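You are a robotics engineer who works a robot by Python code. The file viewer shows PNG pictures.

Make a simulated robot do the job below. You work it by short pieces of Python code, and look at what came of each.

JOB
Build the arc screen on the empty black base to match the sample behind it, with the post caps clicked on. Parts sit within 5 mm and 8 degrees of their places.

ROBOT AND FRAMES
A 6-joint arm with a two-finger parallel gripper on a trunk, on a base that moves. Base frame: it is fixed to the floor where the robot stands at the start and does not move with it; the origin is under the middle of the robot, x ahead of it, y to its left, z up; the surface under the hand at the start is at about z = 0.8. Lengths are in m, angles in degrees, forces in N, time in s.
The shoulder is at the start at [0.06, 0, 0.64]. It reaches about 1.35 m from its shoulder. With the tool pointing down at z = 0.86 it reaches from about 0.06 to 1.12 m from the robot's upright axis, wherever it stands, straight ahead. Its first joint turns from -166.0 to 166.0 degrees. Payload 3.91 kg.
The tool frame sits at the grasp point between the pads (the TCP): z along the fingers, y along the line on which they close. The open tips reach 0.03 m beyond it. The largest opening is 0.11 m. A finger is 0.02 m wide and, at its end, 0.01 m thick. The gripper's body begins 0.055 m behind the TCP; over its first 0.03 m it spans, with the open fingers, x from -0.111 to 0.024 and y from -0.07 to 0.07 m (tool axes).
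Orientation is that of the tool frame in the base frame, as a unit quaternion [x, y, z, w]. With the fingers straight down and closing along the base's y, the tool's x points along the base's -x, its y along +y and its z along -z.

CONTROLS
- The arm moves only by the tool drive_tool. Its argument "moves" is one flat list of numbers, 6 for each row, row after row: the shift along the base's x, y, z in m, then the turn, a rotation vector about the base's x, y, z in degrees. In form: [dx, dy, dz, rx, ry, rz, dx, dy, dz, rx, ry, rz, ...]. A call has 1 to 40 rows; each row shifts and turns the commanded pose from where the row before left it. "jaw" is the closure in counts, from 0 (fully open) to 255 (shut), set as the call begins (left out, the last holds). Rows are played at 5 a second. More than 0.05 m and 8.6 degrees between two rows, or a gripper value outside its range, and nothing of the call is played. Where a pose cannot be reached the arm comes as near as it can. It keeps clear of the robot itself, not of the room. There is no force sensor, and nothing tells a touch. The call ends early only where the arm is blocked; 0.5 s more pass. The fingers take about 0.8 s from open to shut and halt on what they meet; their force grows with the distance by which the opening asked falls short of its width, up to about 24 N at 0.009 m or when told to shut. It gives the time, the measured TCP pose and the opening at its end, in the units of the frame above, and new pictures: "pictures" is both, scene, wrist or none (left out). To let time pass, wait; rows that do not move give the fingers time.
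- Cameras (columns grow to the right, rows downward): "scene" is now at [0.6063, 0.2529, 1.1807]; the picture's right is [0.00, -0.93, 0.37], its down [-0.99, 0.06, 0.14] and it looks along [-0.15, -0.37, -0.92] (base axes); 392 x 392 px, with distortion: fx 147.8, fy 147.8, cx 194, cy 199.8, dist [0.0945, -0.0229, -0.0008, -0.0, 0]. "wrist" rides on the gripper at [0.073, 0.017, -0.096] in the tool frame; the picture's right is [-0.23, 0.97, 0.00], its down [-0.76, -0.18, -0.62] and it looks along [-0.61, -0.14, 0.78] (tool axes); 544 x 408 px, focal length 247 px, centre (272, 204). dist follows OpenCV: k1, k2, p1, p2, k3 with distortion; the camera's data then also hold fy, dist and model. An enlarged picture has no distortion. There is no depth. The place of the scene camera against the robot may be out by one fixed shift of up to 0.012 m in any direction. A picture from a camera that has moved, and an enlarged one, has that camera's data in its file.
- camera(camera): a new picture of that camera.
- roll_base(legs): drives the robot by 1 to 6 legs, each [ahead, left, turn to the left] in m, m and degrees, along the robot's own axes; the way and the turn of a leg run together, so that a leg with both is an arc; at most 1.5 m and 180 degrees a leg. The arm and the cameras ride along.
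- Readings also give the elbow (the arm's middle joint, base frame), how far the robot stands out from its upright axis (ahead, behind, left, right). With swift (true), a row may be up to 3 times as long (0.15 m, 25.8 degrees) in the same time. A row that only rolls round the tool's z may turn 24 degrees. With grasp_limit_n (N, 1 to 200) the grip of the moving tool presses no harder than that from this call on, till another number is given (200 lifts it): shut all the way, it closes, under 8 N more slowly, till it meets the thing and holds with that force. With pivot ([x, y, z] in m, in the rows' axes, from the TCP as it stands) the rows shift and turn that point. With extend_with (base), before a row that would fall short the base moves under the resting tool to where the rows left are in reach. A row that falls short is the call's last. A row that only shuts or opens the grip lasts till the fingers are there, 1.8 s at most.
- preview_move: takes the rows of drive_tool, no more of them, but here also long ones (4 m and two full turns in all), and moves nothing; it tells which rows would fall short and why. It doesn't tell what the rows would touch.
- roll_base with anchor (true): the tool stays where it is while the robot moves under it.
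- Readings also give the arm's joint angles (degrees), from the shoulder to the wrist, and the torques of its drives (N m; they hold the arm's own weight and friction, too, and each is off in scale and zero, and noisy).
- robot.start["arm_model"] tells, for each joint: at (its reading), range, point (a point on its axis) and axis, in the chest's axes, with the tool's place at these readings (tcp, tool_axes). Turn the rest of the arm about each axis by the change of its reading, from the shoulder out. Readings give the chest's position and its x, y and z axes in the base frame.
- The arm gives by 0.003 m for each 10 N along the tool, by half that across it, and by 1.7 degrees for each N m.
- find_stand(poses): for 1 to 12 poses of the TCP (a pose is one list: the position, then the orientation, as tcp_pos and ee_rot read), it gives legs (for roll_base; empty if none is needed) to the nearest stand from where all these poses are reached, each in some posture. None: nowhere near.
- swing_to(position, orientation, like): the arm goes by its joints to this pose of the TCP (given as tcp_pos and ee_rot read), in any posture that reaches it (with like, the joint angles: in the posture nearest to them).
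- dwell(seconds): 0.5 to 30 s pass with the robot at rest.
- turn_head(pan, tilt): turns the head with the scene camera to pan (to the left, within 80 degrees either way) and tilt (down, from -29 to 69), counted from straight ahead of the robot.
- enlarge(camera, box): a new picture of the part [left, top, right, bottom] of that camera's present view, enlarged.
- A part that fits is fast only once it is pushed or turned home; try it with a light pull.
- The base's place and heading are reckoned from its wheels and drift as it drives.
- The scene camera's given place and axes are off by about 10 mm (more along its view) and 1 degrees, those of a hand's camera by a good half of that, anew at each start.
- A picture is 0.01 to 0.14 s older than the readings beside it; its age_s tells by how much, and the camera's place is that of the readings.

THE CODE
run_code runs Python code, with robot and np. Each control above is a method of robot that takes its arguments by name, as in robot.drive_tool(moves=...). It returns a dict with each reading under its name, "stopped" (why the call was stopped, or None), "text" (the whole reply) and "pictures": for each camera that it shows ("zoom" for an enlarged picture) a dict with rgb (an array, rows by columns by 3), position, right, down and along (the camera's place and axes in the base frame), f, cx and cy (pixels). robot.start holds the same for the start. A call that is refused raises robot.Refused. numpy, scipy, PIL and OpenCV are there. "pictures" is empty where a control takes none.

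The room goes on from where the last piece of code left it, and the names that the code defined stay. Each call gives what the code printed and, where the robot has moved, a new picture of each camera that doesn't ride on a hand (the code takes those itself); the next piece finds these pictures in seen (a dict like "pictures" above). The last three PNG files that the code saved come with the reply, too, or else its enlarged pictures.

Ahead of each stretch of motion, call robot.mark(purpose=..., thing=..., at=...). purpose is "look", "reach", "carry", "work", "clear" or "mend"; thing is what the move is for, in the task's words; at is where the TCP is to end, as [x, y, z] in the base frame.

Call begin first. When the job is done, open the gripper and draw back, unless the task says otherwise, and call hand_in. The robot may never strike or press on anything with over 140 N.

Request:
begin()

```text
The code runs in /workdir/runs/start0.
time_s: 0.0
tcp_pos: [0.5136, 0.2971, 1.1618]
ee_rot: [0.0, 1.0, -0.001, 0.0]
opening: 0.1099
joint angles: [-33.3, -3.8, 0.0, 84.5, -0.1, 99.2, 33.3]
joint torques: [0.03, -15.82, 0.29, -24.61, -0.31, -0.27, 0.25]
elbow: [0.0649, 0.0056, 1.2337]
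robot x, y, heading: [0.0016, 0.0019, 0.0]
stands out: [0.636, 0.305, 0.367, 0.305]
chest position: [0.0605, 0.0, 0.6394]
chest axes: [[1.0, 0.0, -0.0024], [0.0, 1.0, -0.0009], [0.0024, 0.0009, 1.0]]
head pan, tilt: [-21.8, 8.7]
at 0 s; pictures: scene
```

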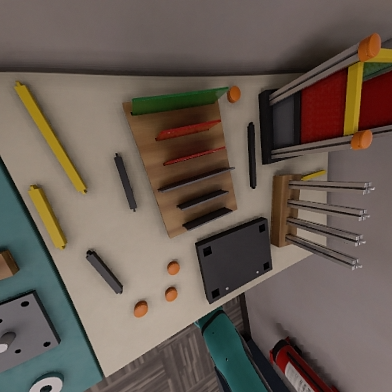

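```python
import json
from PIL import Image
for k,v in robot.start.items():
    if k=='pictures':
        for c,p in v.items():
            print(c,{kk:(vv if kk!='rgb' else vv.shape) for kk,vv in p.items()})
    else: print(k,v)
r=robot.camera(camera='wrist')
p=r['pictures']['wrist']
print({kk:(vv if kk!='rgb' else vv.shape) for kk,vv in p.items()})
Image.fromarray(p['rgb']).resize((1088,816),Image.LANCZOS).save('w0.png')
r=robot.camera(camera='scene')
s=r['pictures']['scene']
Image.fromarray(s['rgb']).resize((1176,1176),Image.LANCZOS).save('s0.png')
```

```text
stopped None
text time_s: 0.0
tcp_pos: [0.5136, 0.2971, 1.1618]
ee_rot: [0.0, 1.0, -0.001, 0.0]
opening: 0.1099
joint angles: [-33.3, -3.8, 0.0, 84.5, -0.1, 99.2, 33.3]
joint torques: [0.03, -15.82, 0.29, -24.61, -0.31, -0.27, 0.25]
elbow: [0.0649, 0.0056, 1.2337]
robot x, y, heading: [0.0016, 0.0019, 0.0]
stands out: [0.636, 0.305, 0.367, 0.305]
chest position: [0.0605, 0.0, 0.6394]
chest axes: [[1.0, 0.0, -0.0024], [0.0, 1.0, -0.0009], [0.0024, 0.0009, 1.0]]
head pan, tilt: [-21.8, 8.7]
time_s 0.0
tcp_pos [0.5136, 0.2971, 1.1618]
ee_rot [0.0, 1.0, -0.001, 0.0]
opening 0.1099
joint angles [-33.3, -3.8, 0.0, 84.5, -0.1, 99.2, 33.3]
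joint torques [0.03, -15.82, 0.29, -24.61, -0.31, -0.27, 0.25]
elbow [0.0649, 0.0056, 1.2337]
robot x, y, heading [0.0016, 0.0019, 0.0]
stands out [0.636, 0.305, 0.367, 0.305]
chest position [0.0605, 0.0, 0.6394]
chest axes [[1.0, 0.0, -0.0024], [0.0, 1.0, -0.0009], [0.0024, 0.0009, 1.0]]
head pan, tilt [-21.8, 8.7]
scene {'position': array([0.6063, 0.2529, 1.1807]), 'right': array([ 5.000e-04, -9.278e-01,  3.732e-01]), 'down': array([-0.9884,  0.0563,  0.1414]), 'along': array([-0.1522, -0.3689, -0.9169]), 'f': 147.8, 'cx': 194.0, 'cy': 199.8, 'fy': 147.8, 'dist': array([ 0.0945, -0.0229, -0.0008, -0.    ,  0.    ]), 'model': 'radial', 'age_s': 0.096, 'rgb': (392, 392, 3)}
wrist {'position': array([0.4411, 0.3134, 1.2578]), 'right': array([ 0.2267,  0.9739, -0.0028]), 'down': array([ 0.7625, -0.1757,  0.6227]), 'along': array([ 0.6059, -0.1434, -0.7825]), 'f': 247.2, 'cx': 272.0, 'cy': 204.0, 'age_s': 0.13, 'rgb': (408, 544, 3)}
arm_model {'at': [-33.3, -3.76, 0.0, 84.46, -0.07, 99.23, 33.27], 'range': [[-164.0, 164.0], [-84.0, 118.0], [0.0, 0.0], [2.0, 147.0], [-164.0, 164.0], [-115.0, 115.0], [-172.0, 172.0]], 'point': [[-0.0012, -0.0005, -0.1493], [-0.0015, -0.0006, 0.0007], [-0.0117, -0.0072, 0.1781], [0.0031, 0.0028, 0.5952], [0.1411, 0.0935, 0.6696], [0.4479, 0.2951, 0.7307], [0.4482, 0.2951, 0.6607]], 'axis': [[0.0024, 0.0009, -1.0], [-0.549, 0.8358, -0.0005], [0.0, 0.0, 0.0], [-0.549, 0.8358, -0.0005], [0.8244, 0.5416, 0.1641], [-0.5488, 0.8359, -0.0017], [0.0041, 0.0007, -1.0]], 'slides': [False, False, False, False, False, False, False], 'tcp': [0.4487, 0.2952, 0.5257], 'tool_axes': [[-1.0, -0.0003, -0.0041], [-0.0003, 1.0, 0.0007], [0.0041, 0.0007, -1.0]]}
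{'position': array([0.4411, 0.3134, 1.2578]), 'right': array([ 0.2267,  0.9739, -0.0028]), 'down': array([ 0.7625, -0.1757,  0.6227]), 'along': array([ 0.6059, -0.1434, -0.7825]), 'f': 247.2, 'cx': 272.0, 'cy': 204.0, 'age_s': 0.13, 'rgb': (408, 544, 3)}
at 0 s; pictures: w0.png, s0.png
```

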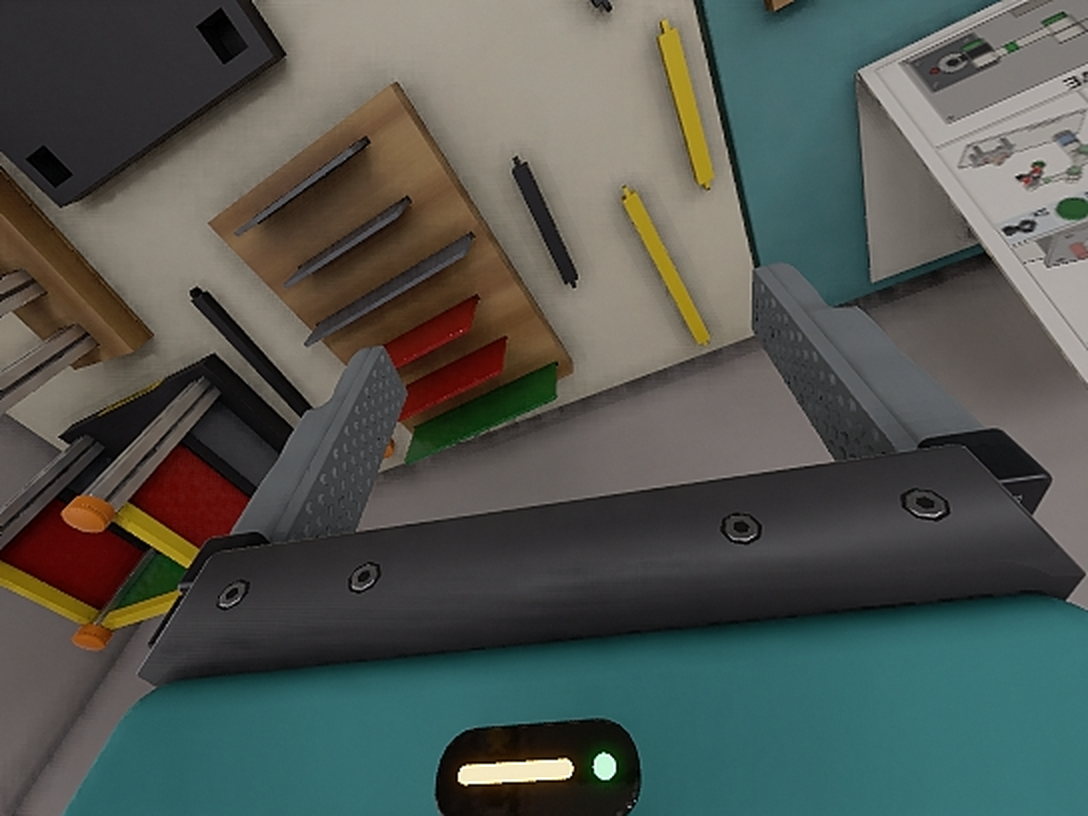

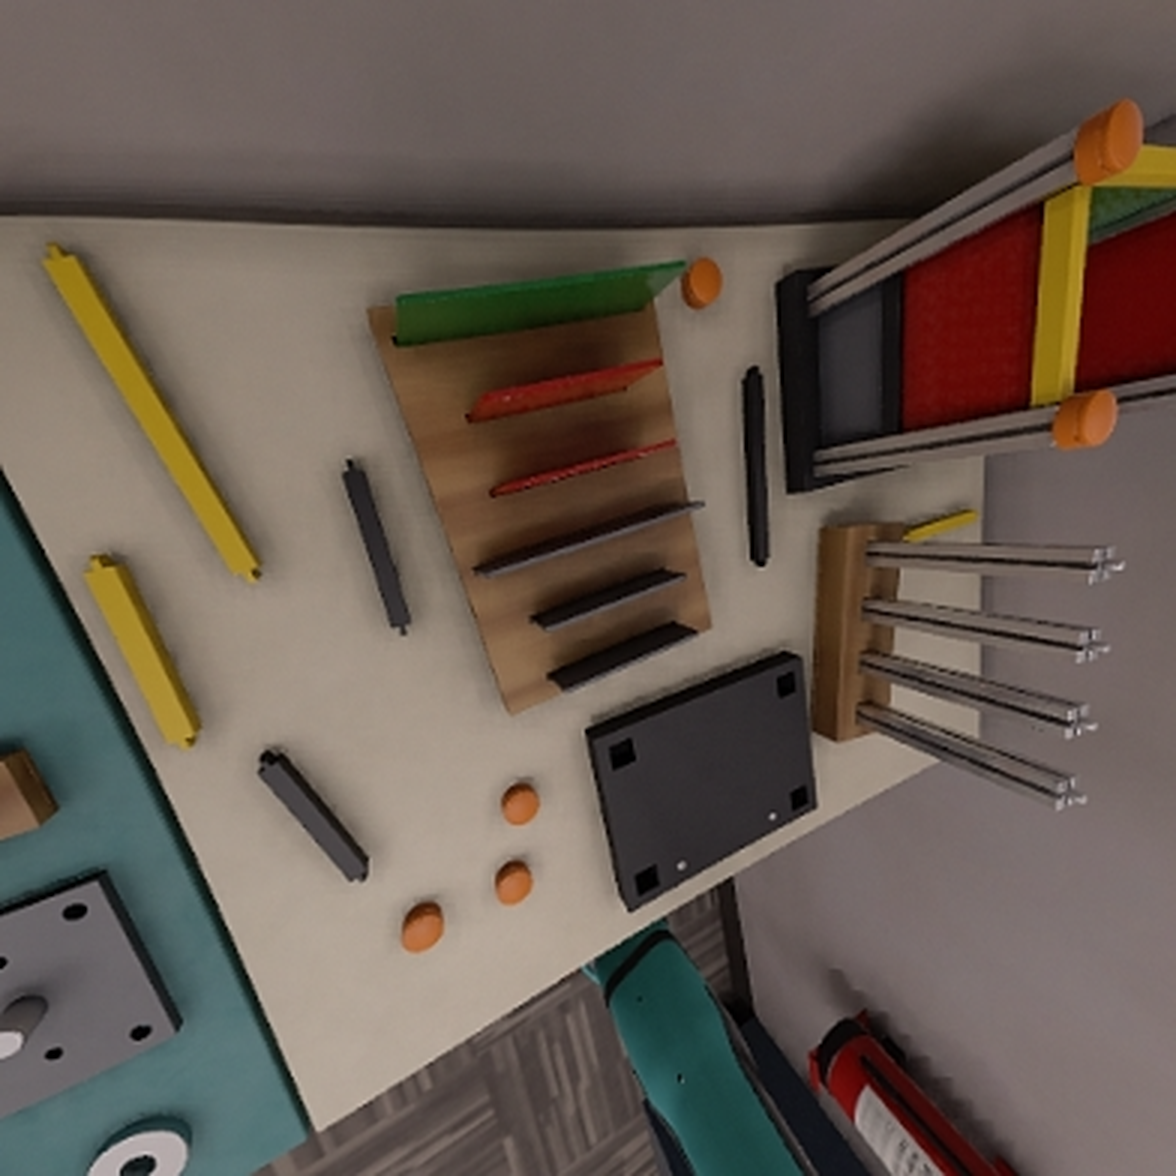

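```python
import cv2
def meta(p): return {k:v for k,v in p.items() if k!='rgb'}
def zoom(cam,box,name=None):
    r=robot.enlarge(camera=cam,box=list(box))
    p=r['pictures']['zoom']
    if name: Image.fromarray(p['rgb']).save(name)
    return p
z1=zoom('scene',[250,20,392,170],'a.png'); print(meta(z1),z1['rgb'].shape)
z2=zoom('scene',[185,205,285,310],'b.png'); print(meta(z2),z2['rgb'].shape)
z3=zoom('scene',[262,160,392,290],'c.png'); print(meta(z3),z3['rgb'].shape)
```

```text
{'position': array([0.6063, 0.2529, 1.1807]), 'right': array([ 5.000e-04, -9.278e-01,  3.732e-01]), 'down': array([-0.9884,  0.0563,  0.1414]), 'along': array([-0.1522, -0.3689, -0.9169]), 'f': 420.0, 'cx': -135.8, 'cy': 469.1, 'age_s': 0.096} (392, 392, 3)
{'position': array([0.6063, 0.2529, 1.1807]), 'right': array([ 5.000e-04, -9.278e-01,  3.732e-01]), 'down': array([-0.9884,  0.0563,  0.1414]), 'along': array([-0.1522, -0.3689, -0.9169]), 'f': 574.7, 'cx': 41.8, 'cy': -19.8, 'age_s': 0.096} (392, 392, 3)
{'position': array([0.6063, 0.2529, 1.1807]), 'right': array([ 5.000e-04, -9.278e-01,  3.732e-01]), 'down': array([-0.9884,  0.0563,  0.1414]), 'along': array([-0.1522, -0.3689, -0.9169]), 'f': 462.4, 'cx': -190.1, 'cy': 121.3, 'age_s': 0.096} (392, 392, 3)
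at 0 s; pictures: a.png, b.png, c.png
```

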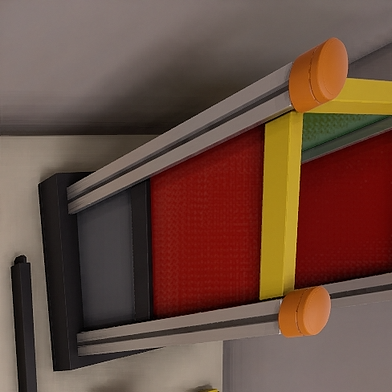

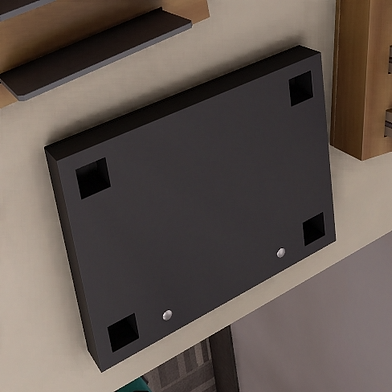

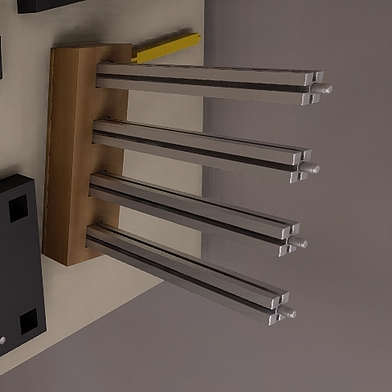

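```python
import time, pickle
def K(p): return np.array([[p['f'],0,p['cx']],[0,p.get('fy',p['f']),p['cy']],[0,0,1.]])
def Rc(p): return np.stack([p['right'],p['down'],p['along']],1)  # cam->base
def ray(p,uv):
    uv=np.atleast_2d(np.array(uv,float))
    if 'dist' in p:
        n=cv2.undistortPoints(uv.reshape(-1,1,2),K(p),np.array(p['dist'])).reshape(-1,2)
    else:
        n=(uv-[p['cx'],p['cy']])/p['f']
    d=np.c_[n,np.ones(len(n))]@Rc(p).T
    return d
def hit(p,uv,z):
    d=ray(p,uv); t=(z-p['position'][2])/d[:,2]
    return p['position']+d*t[:,None]
def proj(p,P):
    P=np.atleast_2d(np.array(P,float))
    c=(P-p['position'])@Rc(p)
    if 'dist' in p:
        return cv2.projectPoints(c.reshape(-1,1,3),np.zeros(3),np.zeros(3),K(p),np.array(p['dist']))[0].reshape(-1,2)
    return c[:,:2]/c[:,2:]*p['f']+[p['cx'],p['cy']]
def mosaic(cam,box,scale=6,tile=None):
    base=robot.camera(camera=cam)['pictures'][cam]
    H,W=base['rgb'].shape[:2]
    tw,th=(W/scale,H/scale)
    nx=max(1,int(np.ceil((box[2]-box[0])/(tw*0.85)))); ny=max(1,int(np.ceil((box[3]-box[1])/(th*0.85))))
    xs=np.linspace(box[0],max(box[0],box[2]-tw),nx); ys=np.linspace(box[1],max(box[1],box[3]-th),ny)
    tiles=[]
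    for y in ys:
        for x in xs:
            b=[int(x),int(y),int(min(W,int(x)+np.ceil(tw))),int(min(H,int(y)+np.ceil(th)))]
            tiles.append(zoom(cam,b))
    F=base['f']*scale
    ext=[]
    for t in tiles:
        h,w=t['rgb'].shape[:2]
        ext.append([(0-t['cx'])/t['f'],(0-t['cy'])/t['f'],(w-t['cx'])/t['f'],(h-t['cy'])/t['f']])
    ext=np.array(ext); x0,y0=ext[:,0].min(),ext[:,1].min(); x1,y1=ext[:,2].max(),ext[:,3].max()
    Wm,Hm=int((x1-x0)*F),int((y1-y0)*F)
    acc=np.zeros((Hm,Wm,3),np.float32); wt=np.zeros((Hm,Wm),np.float32)
    cx,cy=-x0*F,-y0*F
    for t in tiles:
        h,w=t['rgb'].shape[:2]; s=F/t['f']
        M=np.array([[s,0,cx-s*t['cx']],[0,s,cy-s*t['cy']]])
        wx=np.minimum(np.arange(w),np.arange(w)[::-1]).astype(np.float32); wy=np.minimum(np.arange(h),np.arange(h)[::-1]).astype(np.float32)
        ww=np.minimum(wx[None,:],wy[:,None])**2
        im=cv2.warpAffine(t['rgb'].astype(np.float32),M,(Wm,Hm),flags=cv2.INTER_CUBIC,borderMode=cv2.BORDER_REPLICATE)
        wi=cv2.warpAffine(ww,M,(Wm,Hm))
        acc+=im*wi[...,None]; wt+=wi
    out=np.clip(acc/np.maximum(wt,1e-6)[...,None],0,255).astype(np.uint8)
    t=tiles[0]
    return dict(rgb=out,position=np.array(t['position']),right=np.array(t['right']),down=np.array(t['down']),along=np.array(t['along']),f=F,cx=cx,cy=cy)
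t0=time.time()
M0=mosaic('scene',[0,20,392,340],6)
print(time.time()-t0,meta(M0),M0['rgb'].shape)
Image.fromarray(M0['rgb']).save('M0.png')
```

```text
68.19444561004639 {'position': array([0.6063, 0.2529, 1.1807]), 'right': array([ 5.000e-04, -9.278e-01,  3.732e-01]), 'down': array([-0.9884,  0.0563,  0.1414]), 'along': array([-0.1522, -0.3689, -0.9169]), 'f': 886.8000000000001, 'cx': np.float64(1085.364424320828), 'cy': np.float64(1009.0940526486839)} (1814, 2191, 3)
at 0 s; pictures: none, as the robot has not moved
```

View /workdir/runs/start0/M0.png

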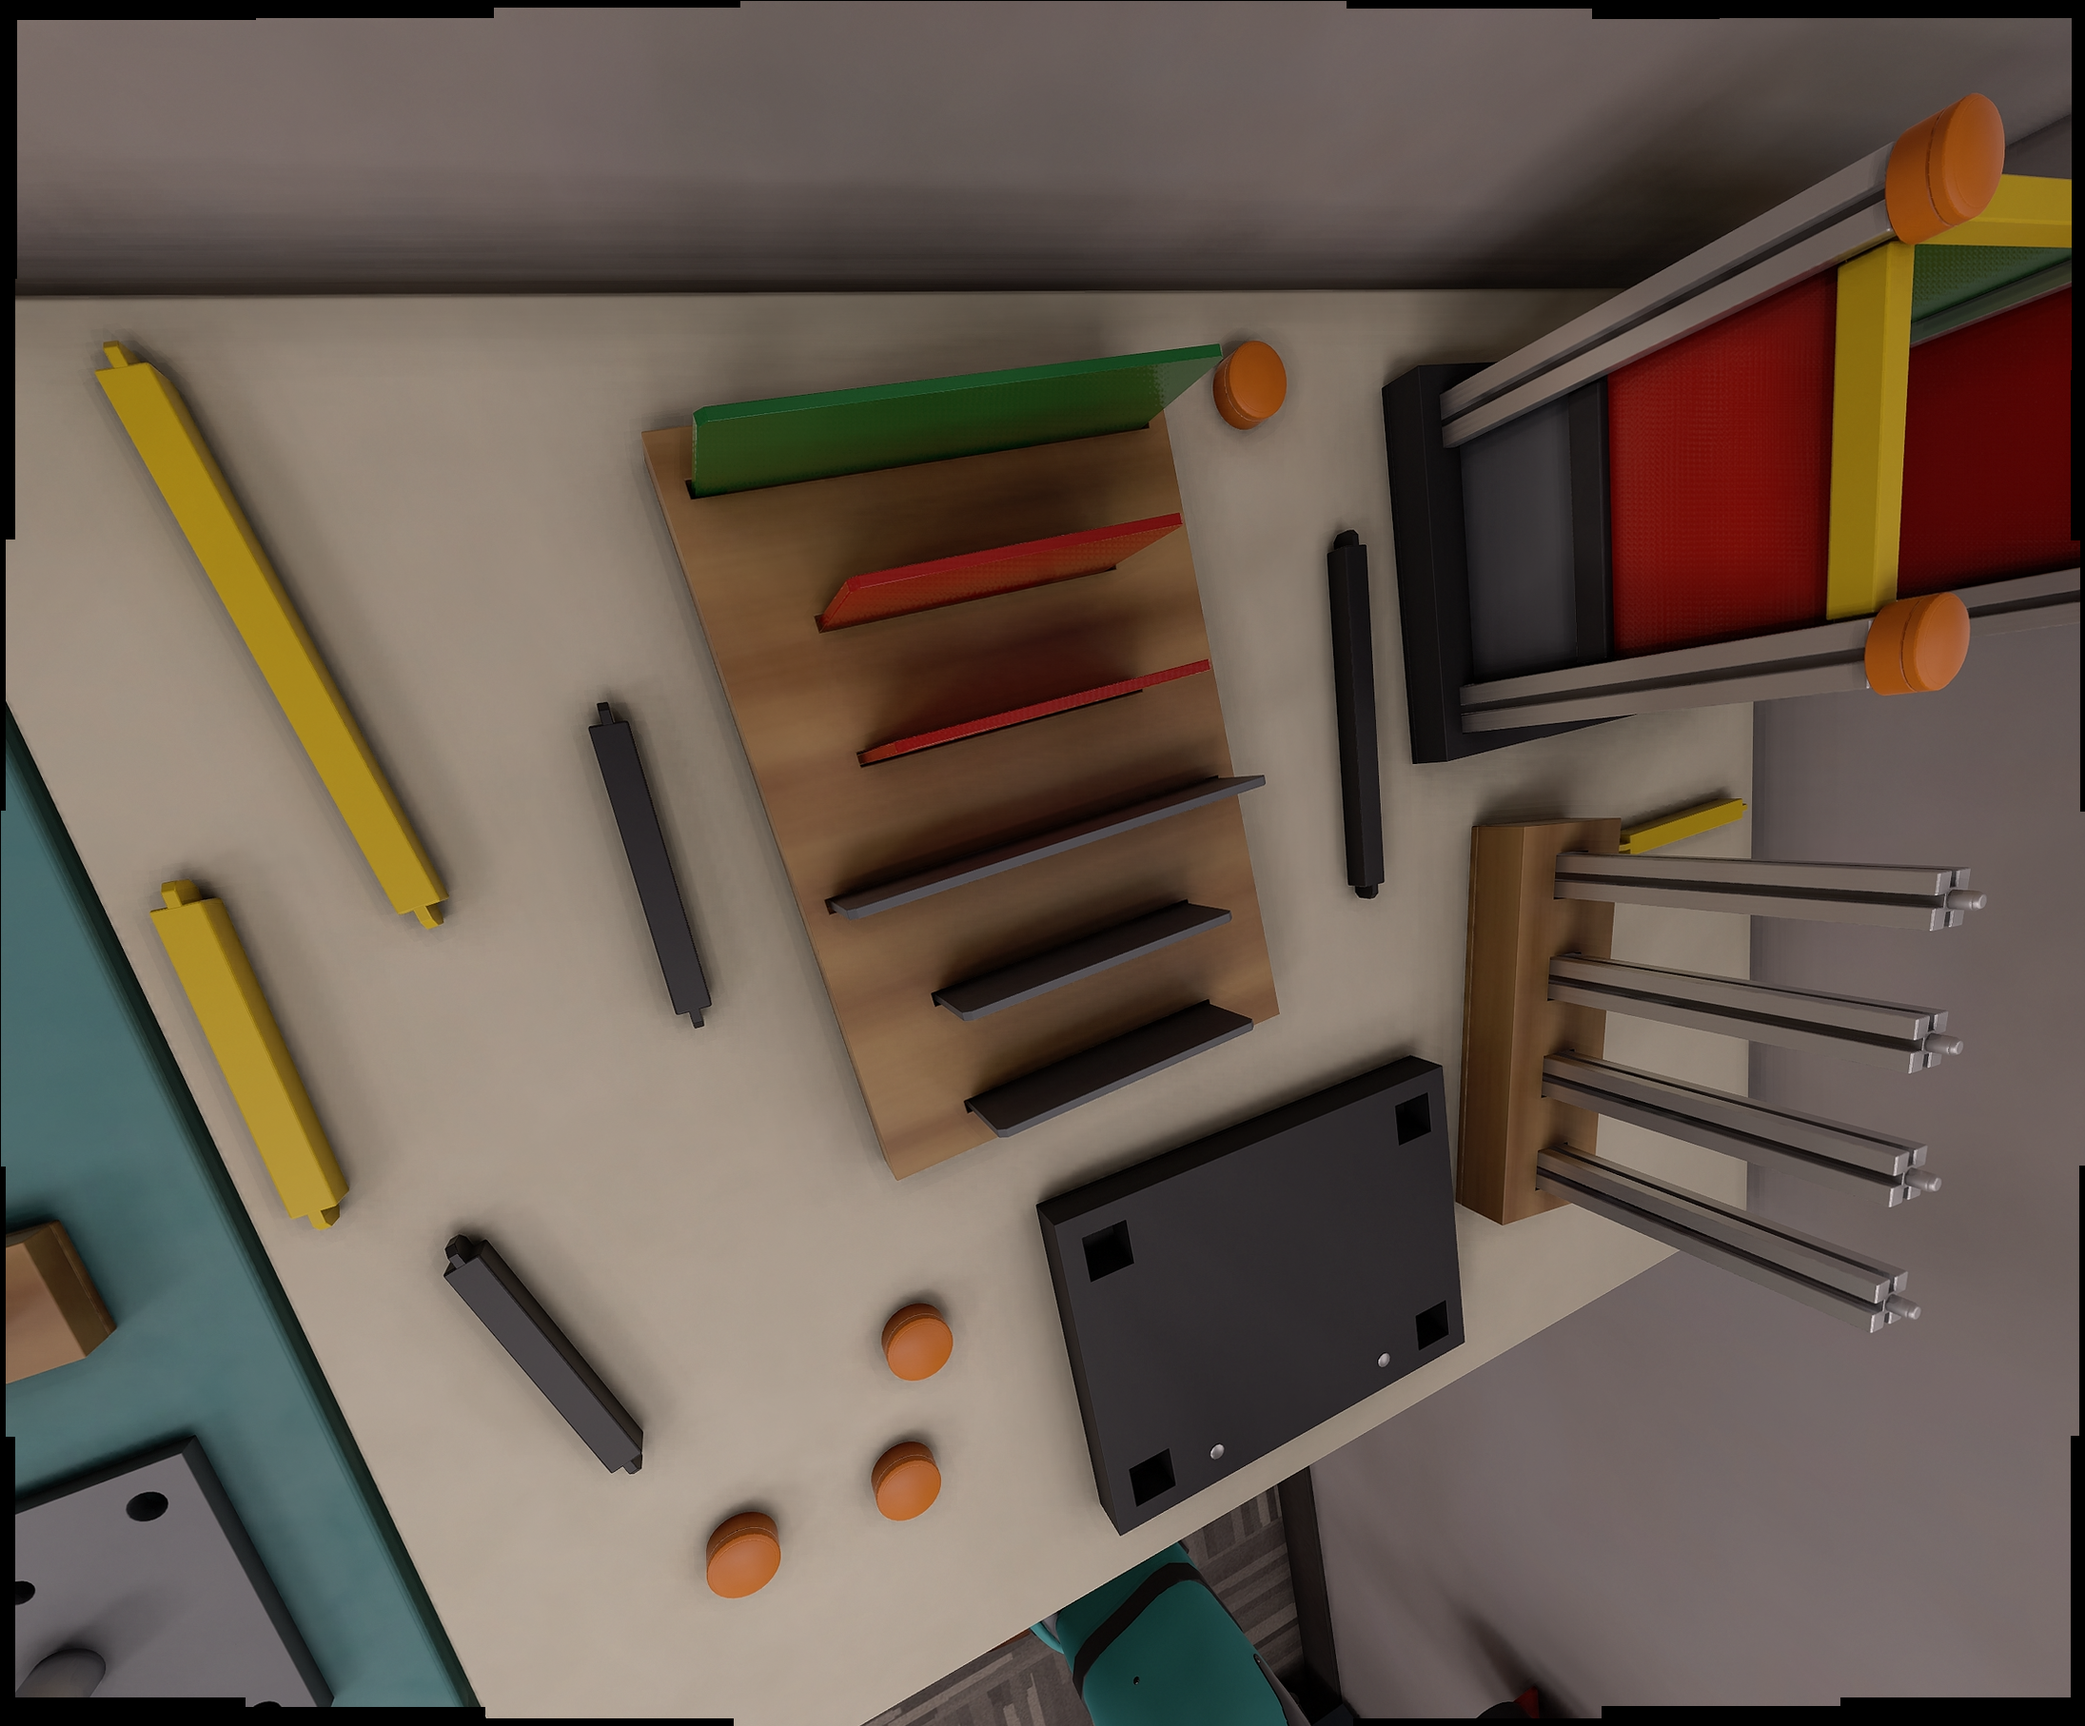

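```python
t0=time.time()
W0=mosaic('wrist',[0,0,400,340],4)
print(time.time()-t0,meta(W0),W0['rgb'].shape)
Image.fromarray(W0['rgb']).save('W0.png')
pickle.dump((M0,W0),open('m0.pkl','wb'))
import os; print(os.getcwd())
```

```text
24.783100366592407 {'position': array([0.4411, 0.3134, 1.2578]), 'right': array([ 0.2267,  0.9739, -0.0028]), 'down': array([ 0.7625, -0.1757,  0.6227]), 'along': array([ 0.6059, -0.1434, -0.7825]), 'f': 988.8, 'cx': np.float64(1088.1100434914533), 'cy': np.float64(816.08253261859)} (1360, 1600, 3)
/workdir/runs/start0
at 0 s; pictures: W0.png
```

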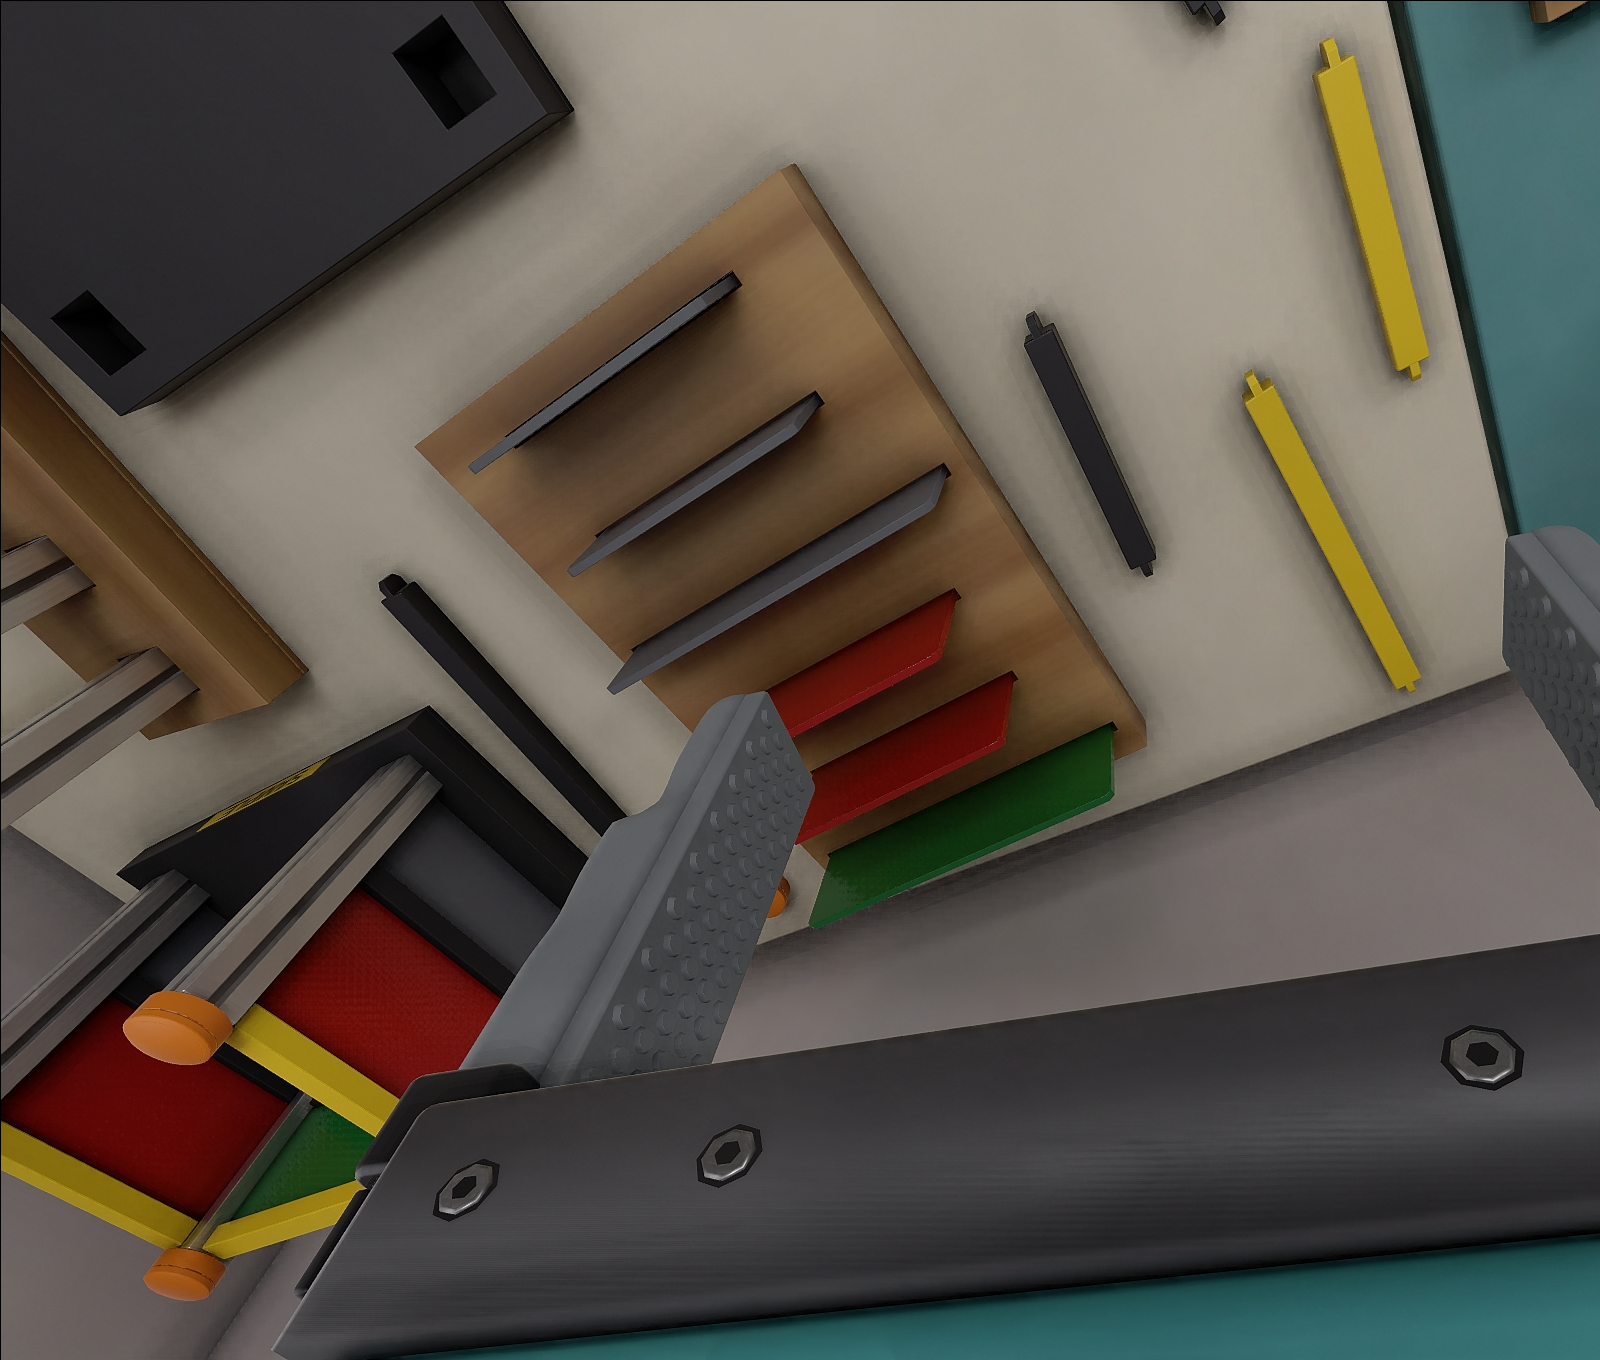

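View /workdir/runs/start0/W0.png

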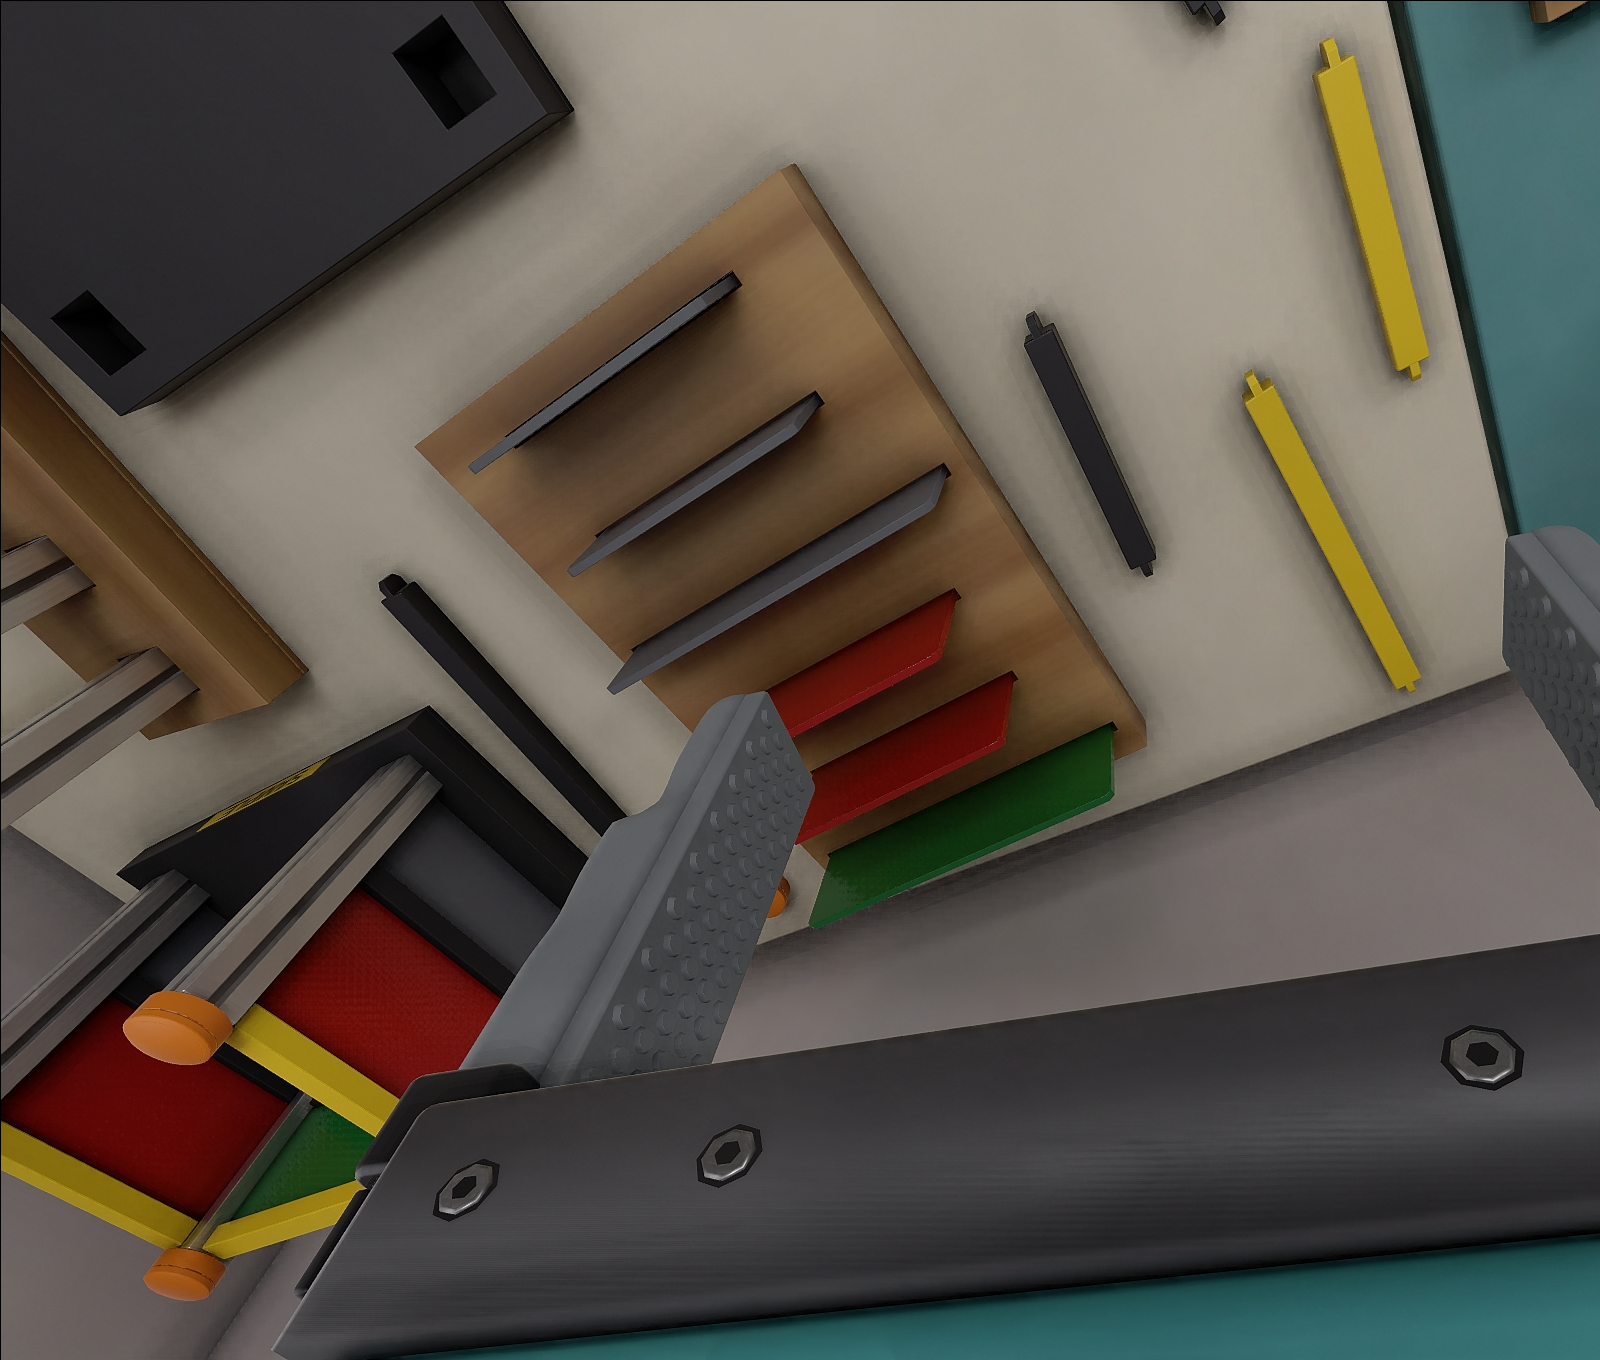

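```python
def tri(obs):
    A=np.zeros((3,3)); b=np.zeros(3); L=[]
    for p,uv in obs:
        d=ray(p,uv)[0]; d/=np.linalg.norm(d); Q=np.eye(3)-np.outer(d,d); A+=Q; b+=Q@p['position']; L.append((Q,p['position']))
    X=np.linalg.solve(A,b)
    return X,[np.linalg.norm(Q@(X-c)) for Q,c in L]
s=2191/2100
pairs={'sBL++':((1090,1243),(496,94)),'sBL+-':((1135,1229),(449,129)),'sBL--':((1142,1272),(392,53)),'sBL-+':((1098,1291),(443,15)),
'sBR++':((1405,1114),(145,345)),'sBR+-':((1438,1101),(110,375)),'sBR--':((1441,1139),(51,319)),'sBR-+':((1409,1154),(88,290)),
'base top BL':((1062,1237),(555,112)),'base bot BL':((1044,1213),(574,110)),'base top BR':((1453,1074),(121,415)),
'rack FL':((904,1189),(784,167)),'rack FR':((1289,1022),(415,446)),'rack BL':((647,435),(1146,746)),
'g1 top R':((1262,1033),(470,470)),'g2 top R':((1240,923),(570,573)),'g3 top R':((1274,787),(610,691)),'green top R':((1230,352),(812,925)),
'ysh corner':((292,1229),(1354,57)),'ysh c2':((151,918),(1428,358)),'ylong c':((97,376),(1419,681)),
'cap s1':((1950,648),(170,1035)),
}
np.set_printoptions(precision=4,suppress=True,linewidth=160)
for k,(a,b) in pairs.items():
    X,e=tri([(M0,np.array(a)*s),(W0,b)]); print(k,X,np.round(e[0]*2000,1))
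```

```text
sBL++ [0.4103 0.0933 0.8245] 18.5
sBL+- [0.4162 0.0725 0.83  ] 20.1
sBL-- [0.3925 0.0673 0.8297] 18.8
sBL-+ [0.3873 0.091  0.8294] 18.4
sBR++ [ 0.4537 -0.0927  0.8316] 21.9
sBR+- [ 0.4601 -0.1117  0.8359] 21.6
sBR-- [ 0.4371 -0.1176  0.8349] 20.9
sBR-+ [ 0.4317 -0.0947  0.8349] 21.0
base top BL [0.4201 0.1126 0.8314] 21.1
base bot BL [0.4196 0.1091 0.8037] 18.5
base top BR [ 0.4745 -0.1201  0.8365] 22.3
rack FL [0.4531 0.1846 0.8247] 18.7
rack FR [ 0.513  -0.0098  0.8339] 21.9
rack BL [0.7689 0.2659 0.775 ] 9.5
g1 top R [0.5196 0.0339 0.8716] 20.6
g2 top R [0.5686 0.0469 0.8698] 21.7
g3 top R [0.6255 0.0337 0.8712] 22.5
green top R [0.7812 0.0691 0.88  ] 24.3
ysh corner [0.4682 0.3987 0.8143] 8.1
ysh c2 [0.5799 0.4268 0.8036] 4.7
ylong c [0.7543 0.4251 0.7861] 1.2
cap s1 [ 0.6581 -0.0988  1.0252] 21.3
at 0 s; pictures: none, as the robot has not moved
```

```python
from scipy.spatial.transform import Rotation as Rot, Slerp
R0=Rot.from_quat([0,1,0,0])
def RY(yaw): return Rot.from_euler('z',yaw,degrees=True)*R0
class S: pass
st=S(); st.p=np.array(robot.start['tcp_pos']); st.R=Rot.from_quat(robot.start['ee_rot']); st.last=robot.start; st.log=[]
def jaw_for(w): return int(round(np.clip(255*(1-w/0.11),0,255)))
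def plan(wps,v=0.2,w=36,acc=0.45,rad=0.03,vend=None,p0=None,Rs=None):
    """wps: list of (pos,Rot or None[,vmax of the leg]); rounded corners, eased speed; returns rows, end pose"""
    P=[st.p.copy() if p0 is None else np.array(p0)]; RR=[st.R if Rs is None else Rs]; V=[]
    for wp in wps:
        P.append(np.array(wp[0],float)); RR.append(wp[1] if wp[1] is not None else RR[-1]); V.append(wp[2] if len(wp)>2 else v)
    rv=[np.zeros(3)]
    n=len(P)-1
    L=[max(np.linalg.norm(P[i+1]-P[i]),1e-6) for i in range(n)]
    A=[np.degrees((RR[i+1]*RR[i].inv()).magnitude()) for i in range(n)]
    Le=[max(L[i],A[i]/w*0.2) for i in range(n)]
    S_=np.r_[0,np.cumsum(Le)]
    ss=np.linspace(0,S_[-1],max(50,int(S_[-1]/0.0005)))
    def lin(s): return np.stack([np.interp(s,S_,[q[k] for q in P]) for k in range(3)],-1)
    pts=lin(ss)
    for i in range(1,n):
        r=min(rad,Le[i-1]*0.45,Le[i]*0.45)
        m=(ss>S_[i]-r)&(ss<S_[i]+r); t=((ss[m]-(S_[i]-r))/(2*r))[:,None]
        pts[m]=(1-t)**2*lin(S_[i]-r)+2*t*(1-t)*P[i]+t**2*lin(S_[i]+r)
    seg=np.clip(np.searchsorted(S_,ss,side='right')-1,0,n-1)
    vm=np.array([min(V[i]*Le[i]/L[i],0.24,(w*Le[i]/A[i]) if A[i]>1e-3 else 9) for i in seg])
    vm[0]=0.01; vm[-1]=0.008 if vend is None else vend; ds=ss[1]-ss[0]
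    for i in range(1,len(ss)): vm[i]=min(vm[i],np.sqrt(vm[i-1]**2+2*acc*ds))
    for i in range(len(ss)-2,-1,-1): vm[i]=min(vm[i],np.sqrt(vm[i+1]**2+2*acc*0.7*ds))
    T=np.r_[0,np.cumsum(ds/(0.5*(vm[1:]+vm[:-1])))]
    N=max(1,int(np.ceil(T[-1]/0.2)))
    sk=np.interp(np.arange(1,N+1)*T[-1]/N,T,ss); sk[-1]=S_[-1]
    sl=Slerp(S_,Rot.concatenate(RR))
    rows=[]; pp=P[0]; rp=RR[0]
    for s_ in sk:
        q=np.array([np.interp(s_,ss,pts[:,k]) for k in range(3)]); r=sl(min(s_,S_[-1]))
        rows.append(np.r_[q-pp,(r*rp.inv()).as_rotvec(degrees=True)]); pp=q; rp=r
    return np.array(rows),P[-1],RR[-1]
def yaw_of(R):
    m=R.as_matrix(); return np.degrees(np.arctan2(-m[0,1],m[1,1]))
def report(r):
    p=np.array(r['tcp_pos']); R=Rot.from_quat(r['ee_rot'])
    print('t',r['time_s'],'tcp',p,'err mm',np.round((p-st.p)*1000,1),'yaw %.2f'%yaw_of(R),'rot err',np.round((R*st.R.inv()).as_rotvec(degrees=True),2),'open',r['opening'],'stop',r['stopped'])
def play(rows,pe,Re,**kw):
    for i in range(0,len(rows),40):
        r=robot.drive_tool(moves=[float(x) for x in rows[i:i+40].ravel()],**kw)
        if r['stopped']: break
    st.p=np.array(pe); st.R=Re; st.last=r; st.log.append({k:v for k,v in r.items() if k!='pictures'})
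    report(r)
    if r['stopped']: print(r['text'])
    return r
def go(wps,jaw=None,limit=None,**k):
    rows,pe,Re=plan(wps,**k); kw={}
    if jaw is not None: kw['jaw']=jaw
    if limit is not None: kw['grasp_limit_n']=limit
    return play(rows,pe,Re,**kw)
def prev(wps,**k):
    rows,pe,Re=plan(wps,**k); r=robot.preview_move(moves=[float(x) for x in rows[:40].ravel()]); print(len(rows),r['text'])
s=2191/2100
for nm,uv,z in [('post base',[(1567,882),(1561,985),(1555,1085),(1549,1177)],0.84),('pins',[(1995,907),(1970,1054),(1948,1192),(1927,1322)],1.02),
  ('sockets',[(1116,1259),(1423,1127),(1160,1488),(1442,1335)],0.83),('table back',[(20,299),(1600,292)],0.8),('table front',[(870,1737),(1690,1260)],0.8),('table right',[(1766,710),(1759,1215)],0.8),
  ('yel',[(1640,850),(1755,812)],0.815),('blackL',[(1355,555),(1376,890)],0.812),('sample base',[(1393,390),(1423,768)],0.8)]:
    print(nm); print(hit(M0,np.array(uv)*s,z))
```

```text
post base
[[ 0.5806 -0.2094  0.84  ]
 [ 0.5205 -0.2125  0.84  ]
 [ 0.4597 -0.2155  0.84  ]
 [ 0.4015 -0.218   0.84  ]]
pins
[[ 0.5805 -0.195   1.02  ]
 [ 0.5242 -0.1951  1.02  ]
 [ 0.4683 -0.1965  1.02  ]
 [ 0.4128 -0.1975  1.02  ]]
sockets
[[ 0.3999  0.0714  0.83  ]
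 [ 0.4423 -0.1239  0.83  ]
 [ 0.2646  0.0432  0.83  ]
 [ 0.307  -0.1513  0.83  ]]
table back
[[ 0.7673  0.4336  0.8   ]
 [ 0.914  -0.245   0.8   ]]
table front
[[ 0.1445  0.1947  0.8   ]
 [ 0.2848 -0.4385  0.8   ]]
table right
[[ 0.6938 -0.4467  0.8   ]
 [ 0.3073 -0.5199  0.8   ]]
yel
[[ 0.5978 -0.3074  0.815 ]
 [ 0.623  -0.4212  0.815 ]]
blackL
[[ 0.7487 -0.069   0.812 ]
 [ 0.577  -0.0961  0.812 ]]
sample base
[[ 0.8367 -0.0986  0.8   ]
 [ 0.6451 -0.1365  0.8   ]]
at 0 s; pictures: none, as the robot has not moved
```

```python
def tool(r=None):
    r=r or st.last
    return np.array(r['tcp_pos']),Rot.from_quat(r['ee_rot'])
W0['tcp']=tool(robot.start); M0['tcp']=tool(robot.start)
def snap(cam):
    r=robot.camera(camera=cam); p=dict(r['pictures'][cam]); p['tcp']=tool(r) if 'tcp_pos' in r else tool(); p['opening']=r.get('opening'); return p
robot.mark(purpose='reach',thing='first post',at=[0.40,-0.21,1.0])
r=go([([0.45,0.04,1.15],RY(1.5))],jaw=jaw_for(0.06))
print(r['text'])
w=snap('wrist'); sc=snap('scene'); print(meta(sc)); print(meta(w))
Image.fromarray(w['rgb']).save('w.png')
```

```text
t 3.1 tcp [0.45   0.0393 1.1506] err mm [ 0.  -0.7  0.6] yaw 1.38 rot err [ 0.11  0.   -0.12] open 0.06 stop None
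time_s: 3.1
tcp_pos: [0.45, 0.0393, 1.1506]
ee_rot: [-0.012, 1.0, 0.001, 0.0]
opening: 0.06
joint angles: [-5.7, -18.2, 0.0, 98.3, 0.1, 99.8, 4.2]
joint torques: [-0.34, -4.49, 0.19, -24.46, -0.32, -0.23, 0.29]
elbow: [-0.079, -0.0135, 1.2183]
joints allow a turn about the tool's z of: [160.0, -170.0]
robot x, y, heading: [0.0016, 0.0019, 0.0]
stands out: [0.572, 0.305, 0.305, 0.305]
chest position: [0.0607, 0.0004, 0.6392]
chest axes: [[1.0, 0.0, -0.0014], [0.0, 1.0, 0.0], [0.0014, 0.0, 1.0]]
head pan, tilt: [-21.8, 8.7]
{'position': array([ 0.5431, -0.0032,  1.1696]), 'right': array([ 0.0234, -0.9288,  0.3699]), 'down': array([-0.9895,  0.0312,  0.141 ]), 'along': array([-0.1425, -0.3693, -0.9183]), 'f': 147.8, 'cx': 194.0, 'cy': 199.8, 'fy': 147.8, 'dist': array([ 0.0945, -0.0229, -0.0008, -0.    ,  0.    ]), 'model': 'radial', 'age_s': 0.122, 'tcp': (array([0.45  , 0.0393, 1.1506]), Rotation.from_matrix(array([[-0.9997, -0.024 , -0.    ],
                            [-0.024 ,  0.9997,  0.002 ],
                            [-0.    ,  0.002 , -1.    ]]))), 'opening': None}
{'position': array([0.3771, 0.0536, 1.2465]), 'right': array([0.2033, 0.9792, 0.0015]), 'down': array([ 0.7655, -0.1598,  0.6232]), 'along': array([ 0.6105, -0.1255, -0.782 ]), 'f': 247.2, 'cx': 272.0, 'cy': 204.0, 'age_s': 0.123, 'tcp': (array([0.45  , 0.0393, 1.1506]), Rotation.from_matrix(array([[-0.9997, -0.024 , -0.    ],
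                            [-0.024 ,  0.9997,  0.002 ],
                            [-0.    ,  0.002 , -1.    ]]))), 'opening': None}
at 3 s; pictures: scene, w.png
```

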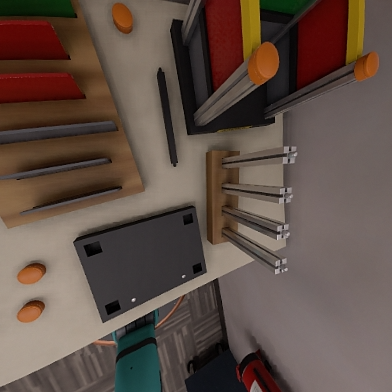

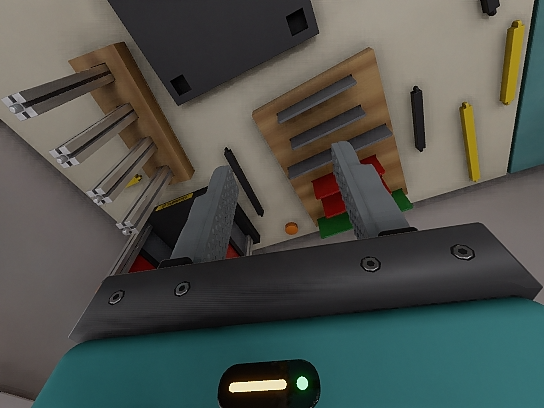

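```python
def mos(cam,box,scale):
    m=mosaic(cam,box,scale); m['tcp']=tool(); m['cam']=cam; m['head']=tuple(st.last['head pan, tilt']); m['opening']=st.last['opening']; return m
for m,c in((M0,'scene'),(W0,'wrist')): m['cam']=c; m['head']=(-21.8,8.7); m['opening']=0.1099
M1=mos('scene',[0,0,392,330],4.5)
W1=mos('wrist',[0,0,544,280],4)
Image.fromarray(M1['rgb']).save('M1.png'); Image.fromarray(W1['rgb']).save('W1.png')
print(M1['rgb'].shape,W1['rgb'].shape)
```

```text
(1401, 1647, 3) (1120, 2176, 3)
at 3 s; pictures: M1.png
```

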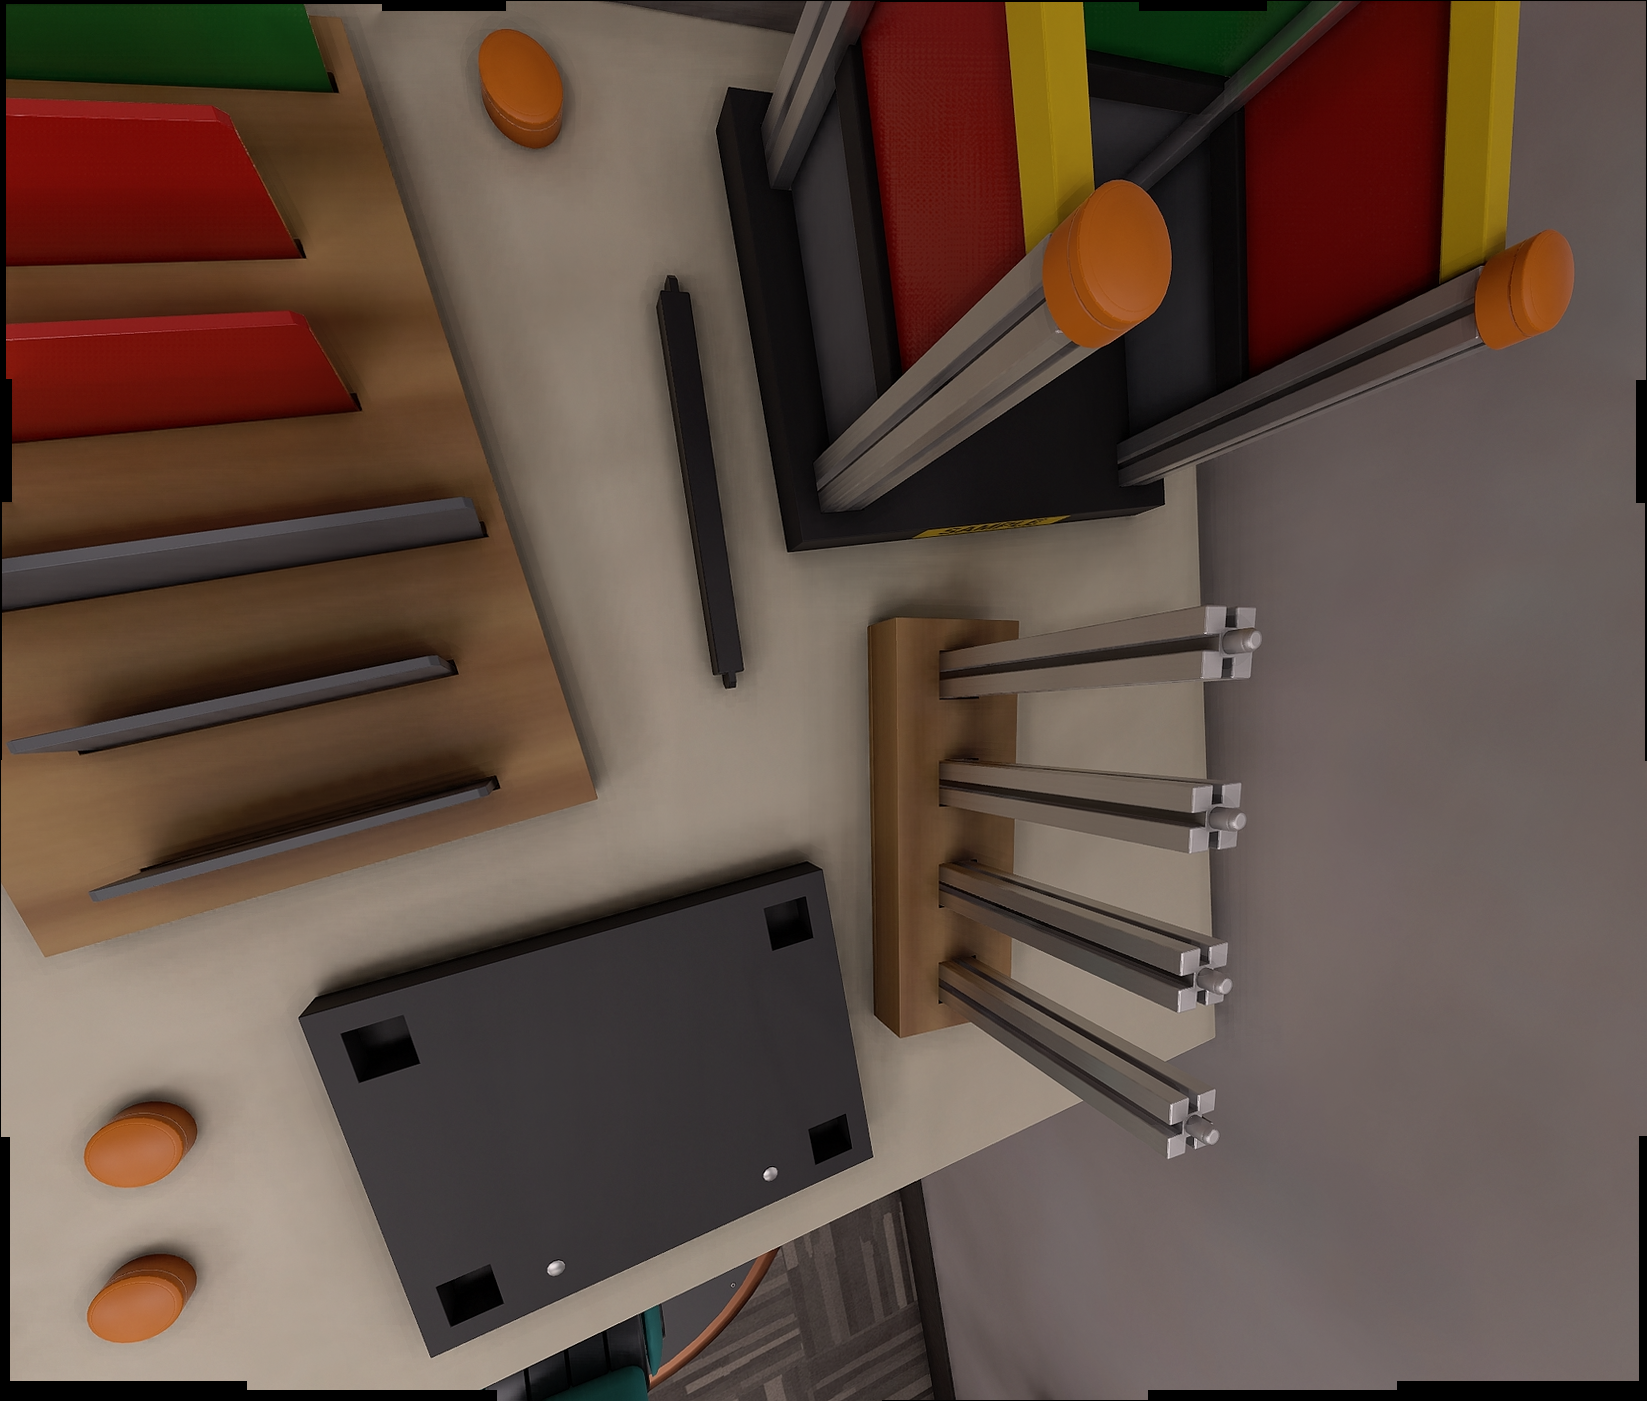

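```python
Image.fromarray(W1['rgb'][:1060,:2090]).save('W1c.png')
```

```text
at 3 s; pictures: none, as the robot has not moved
```

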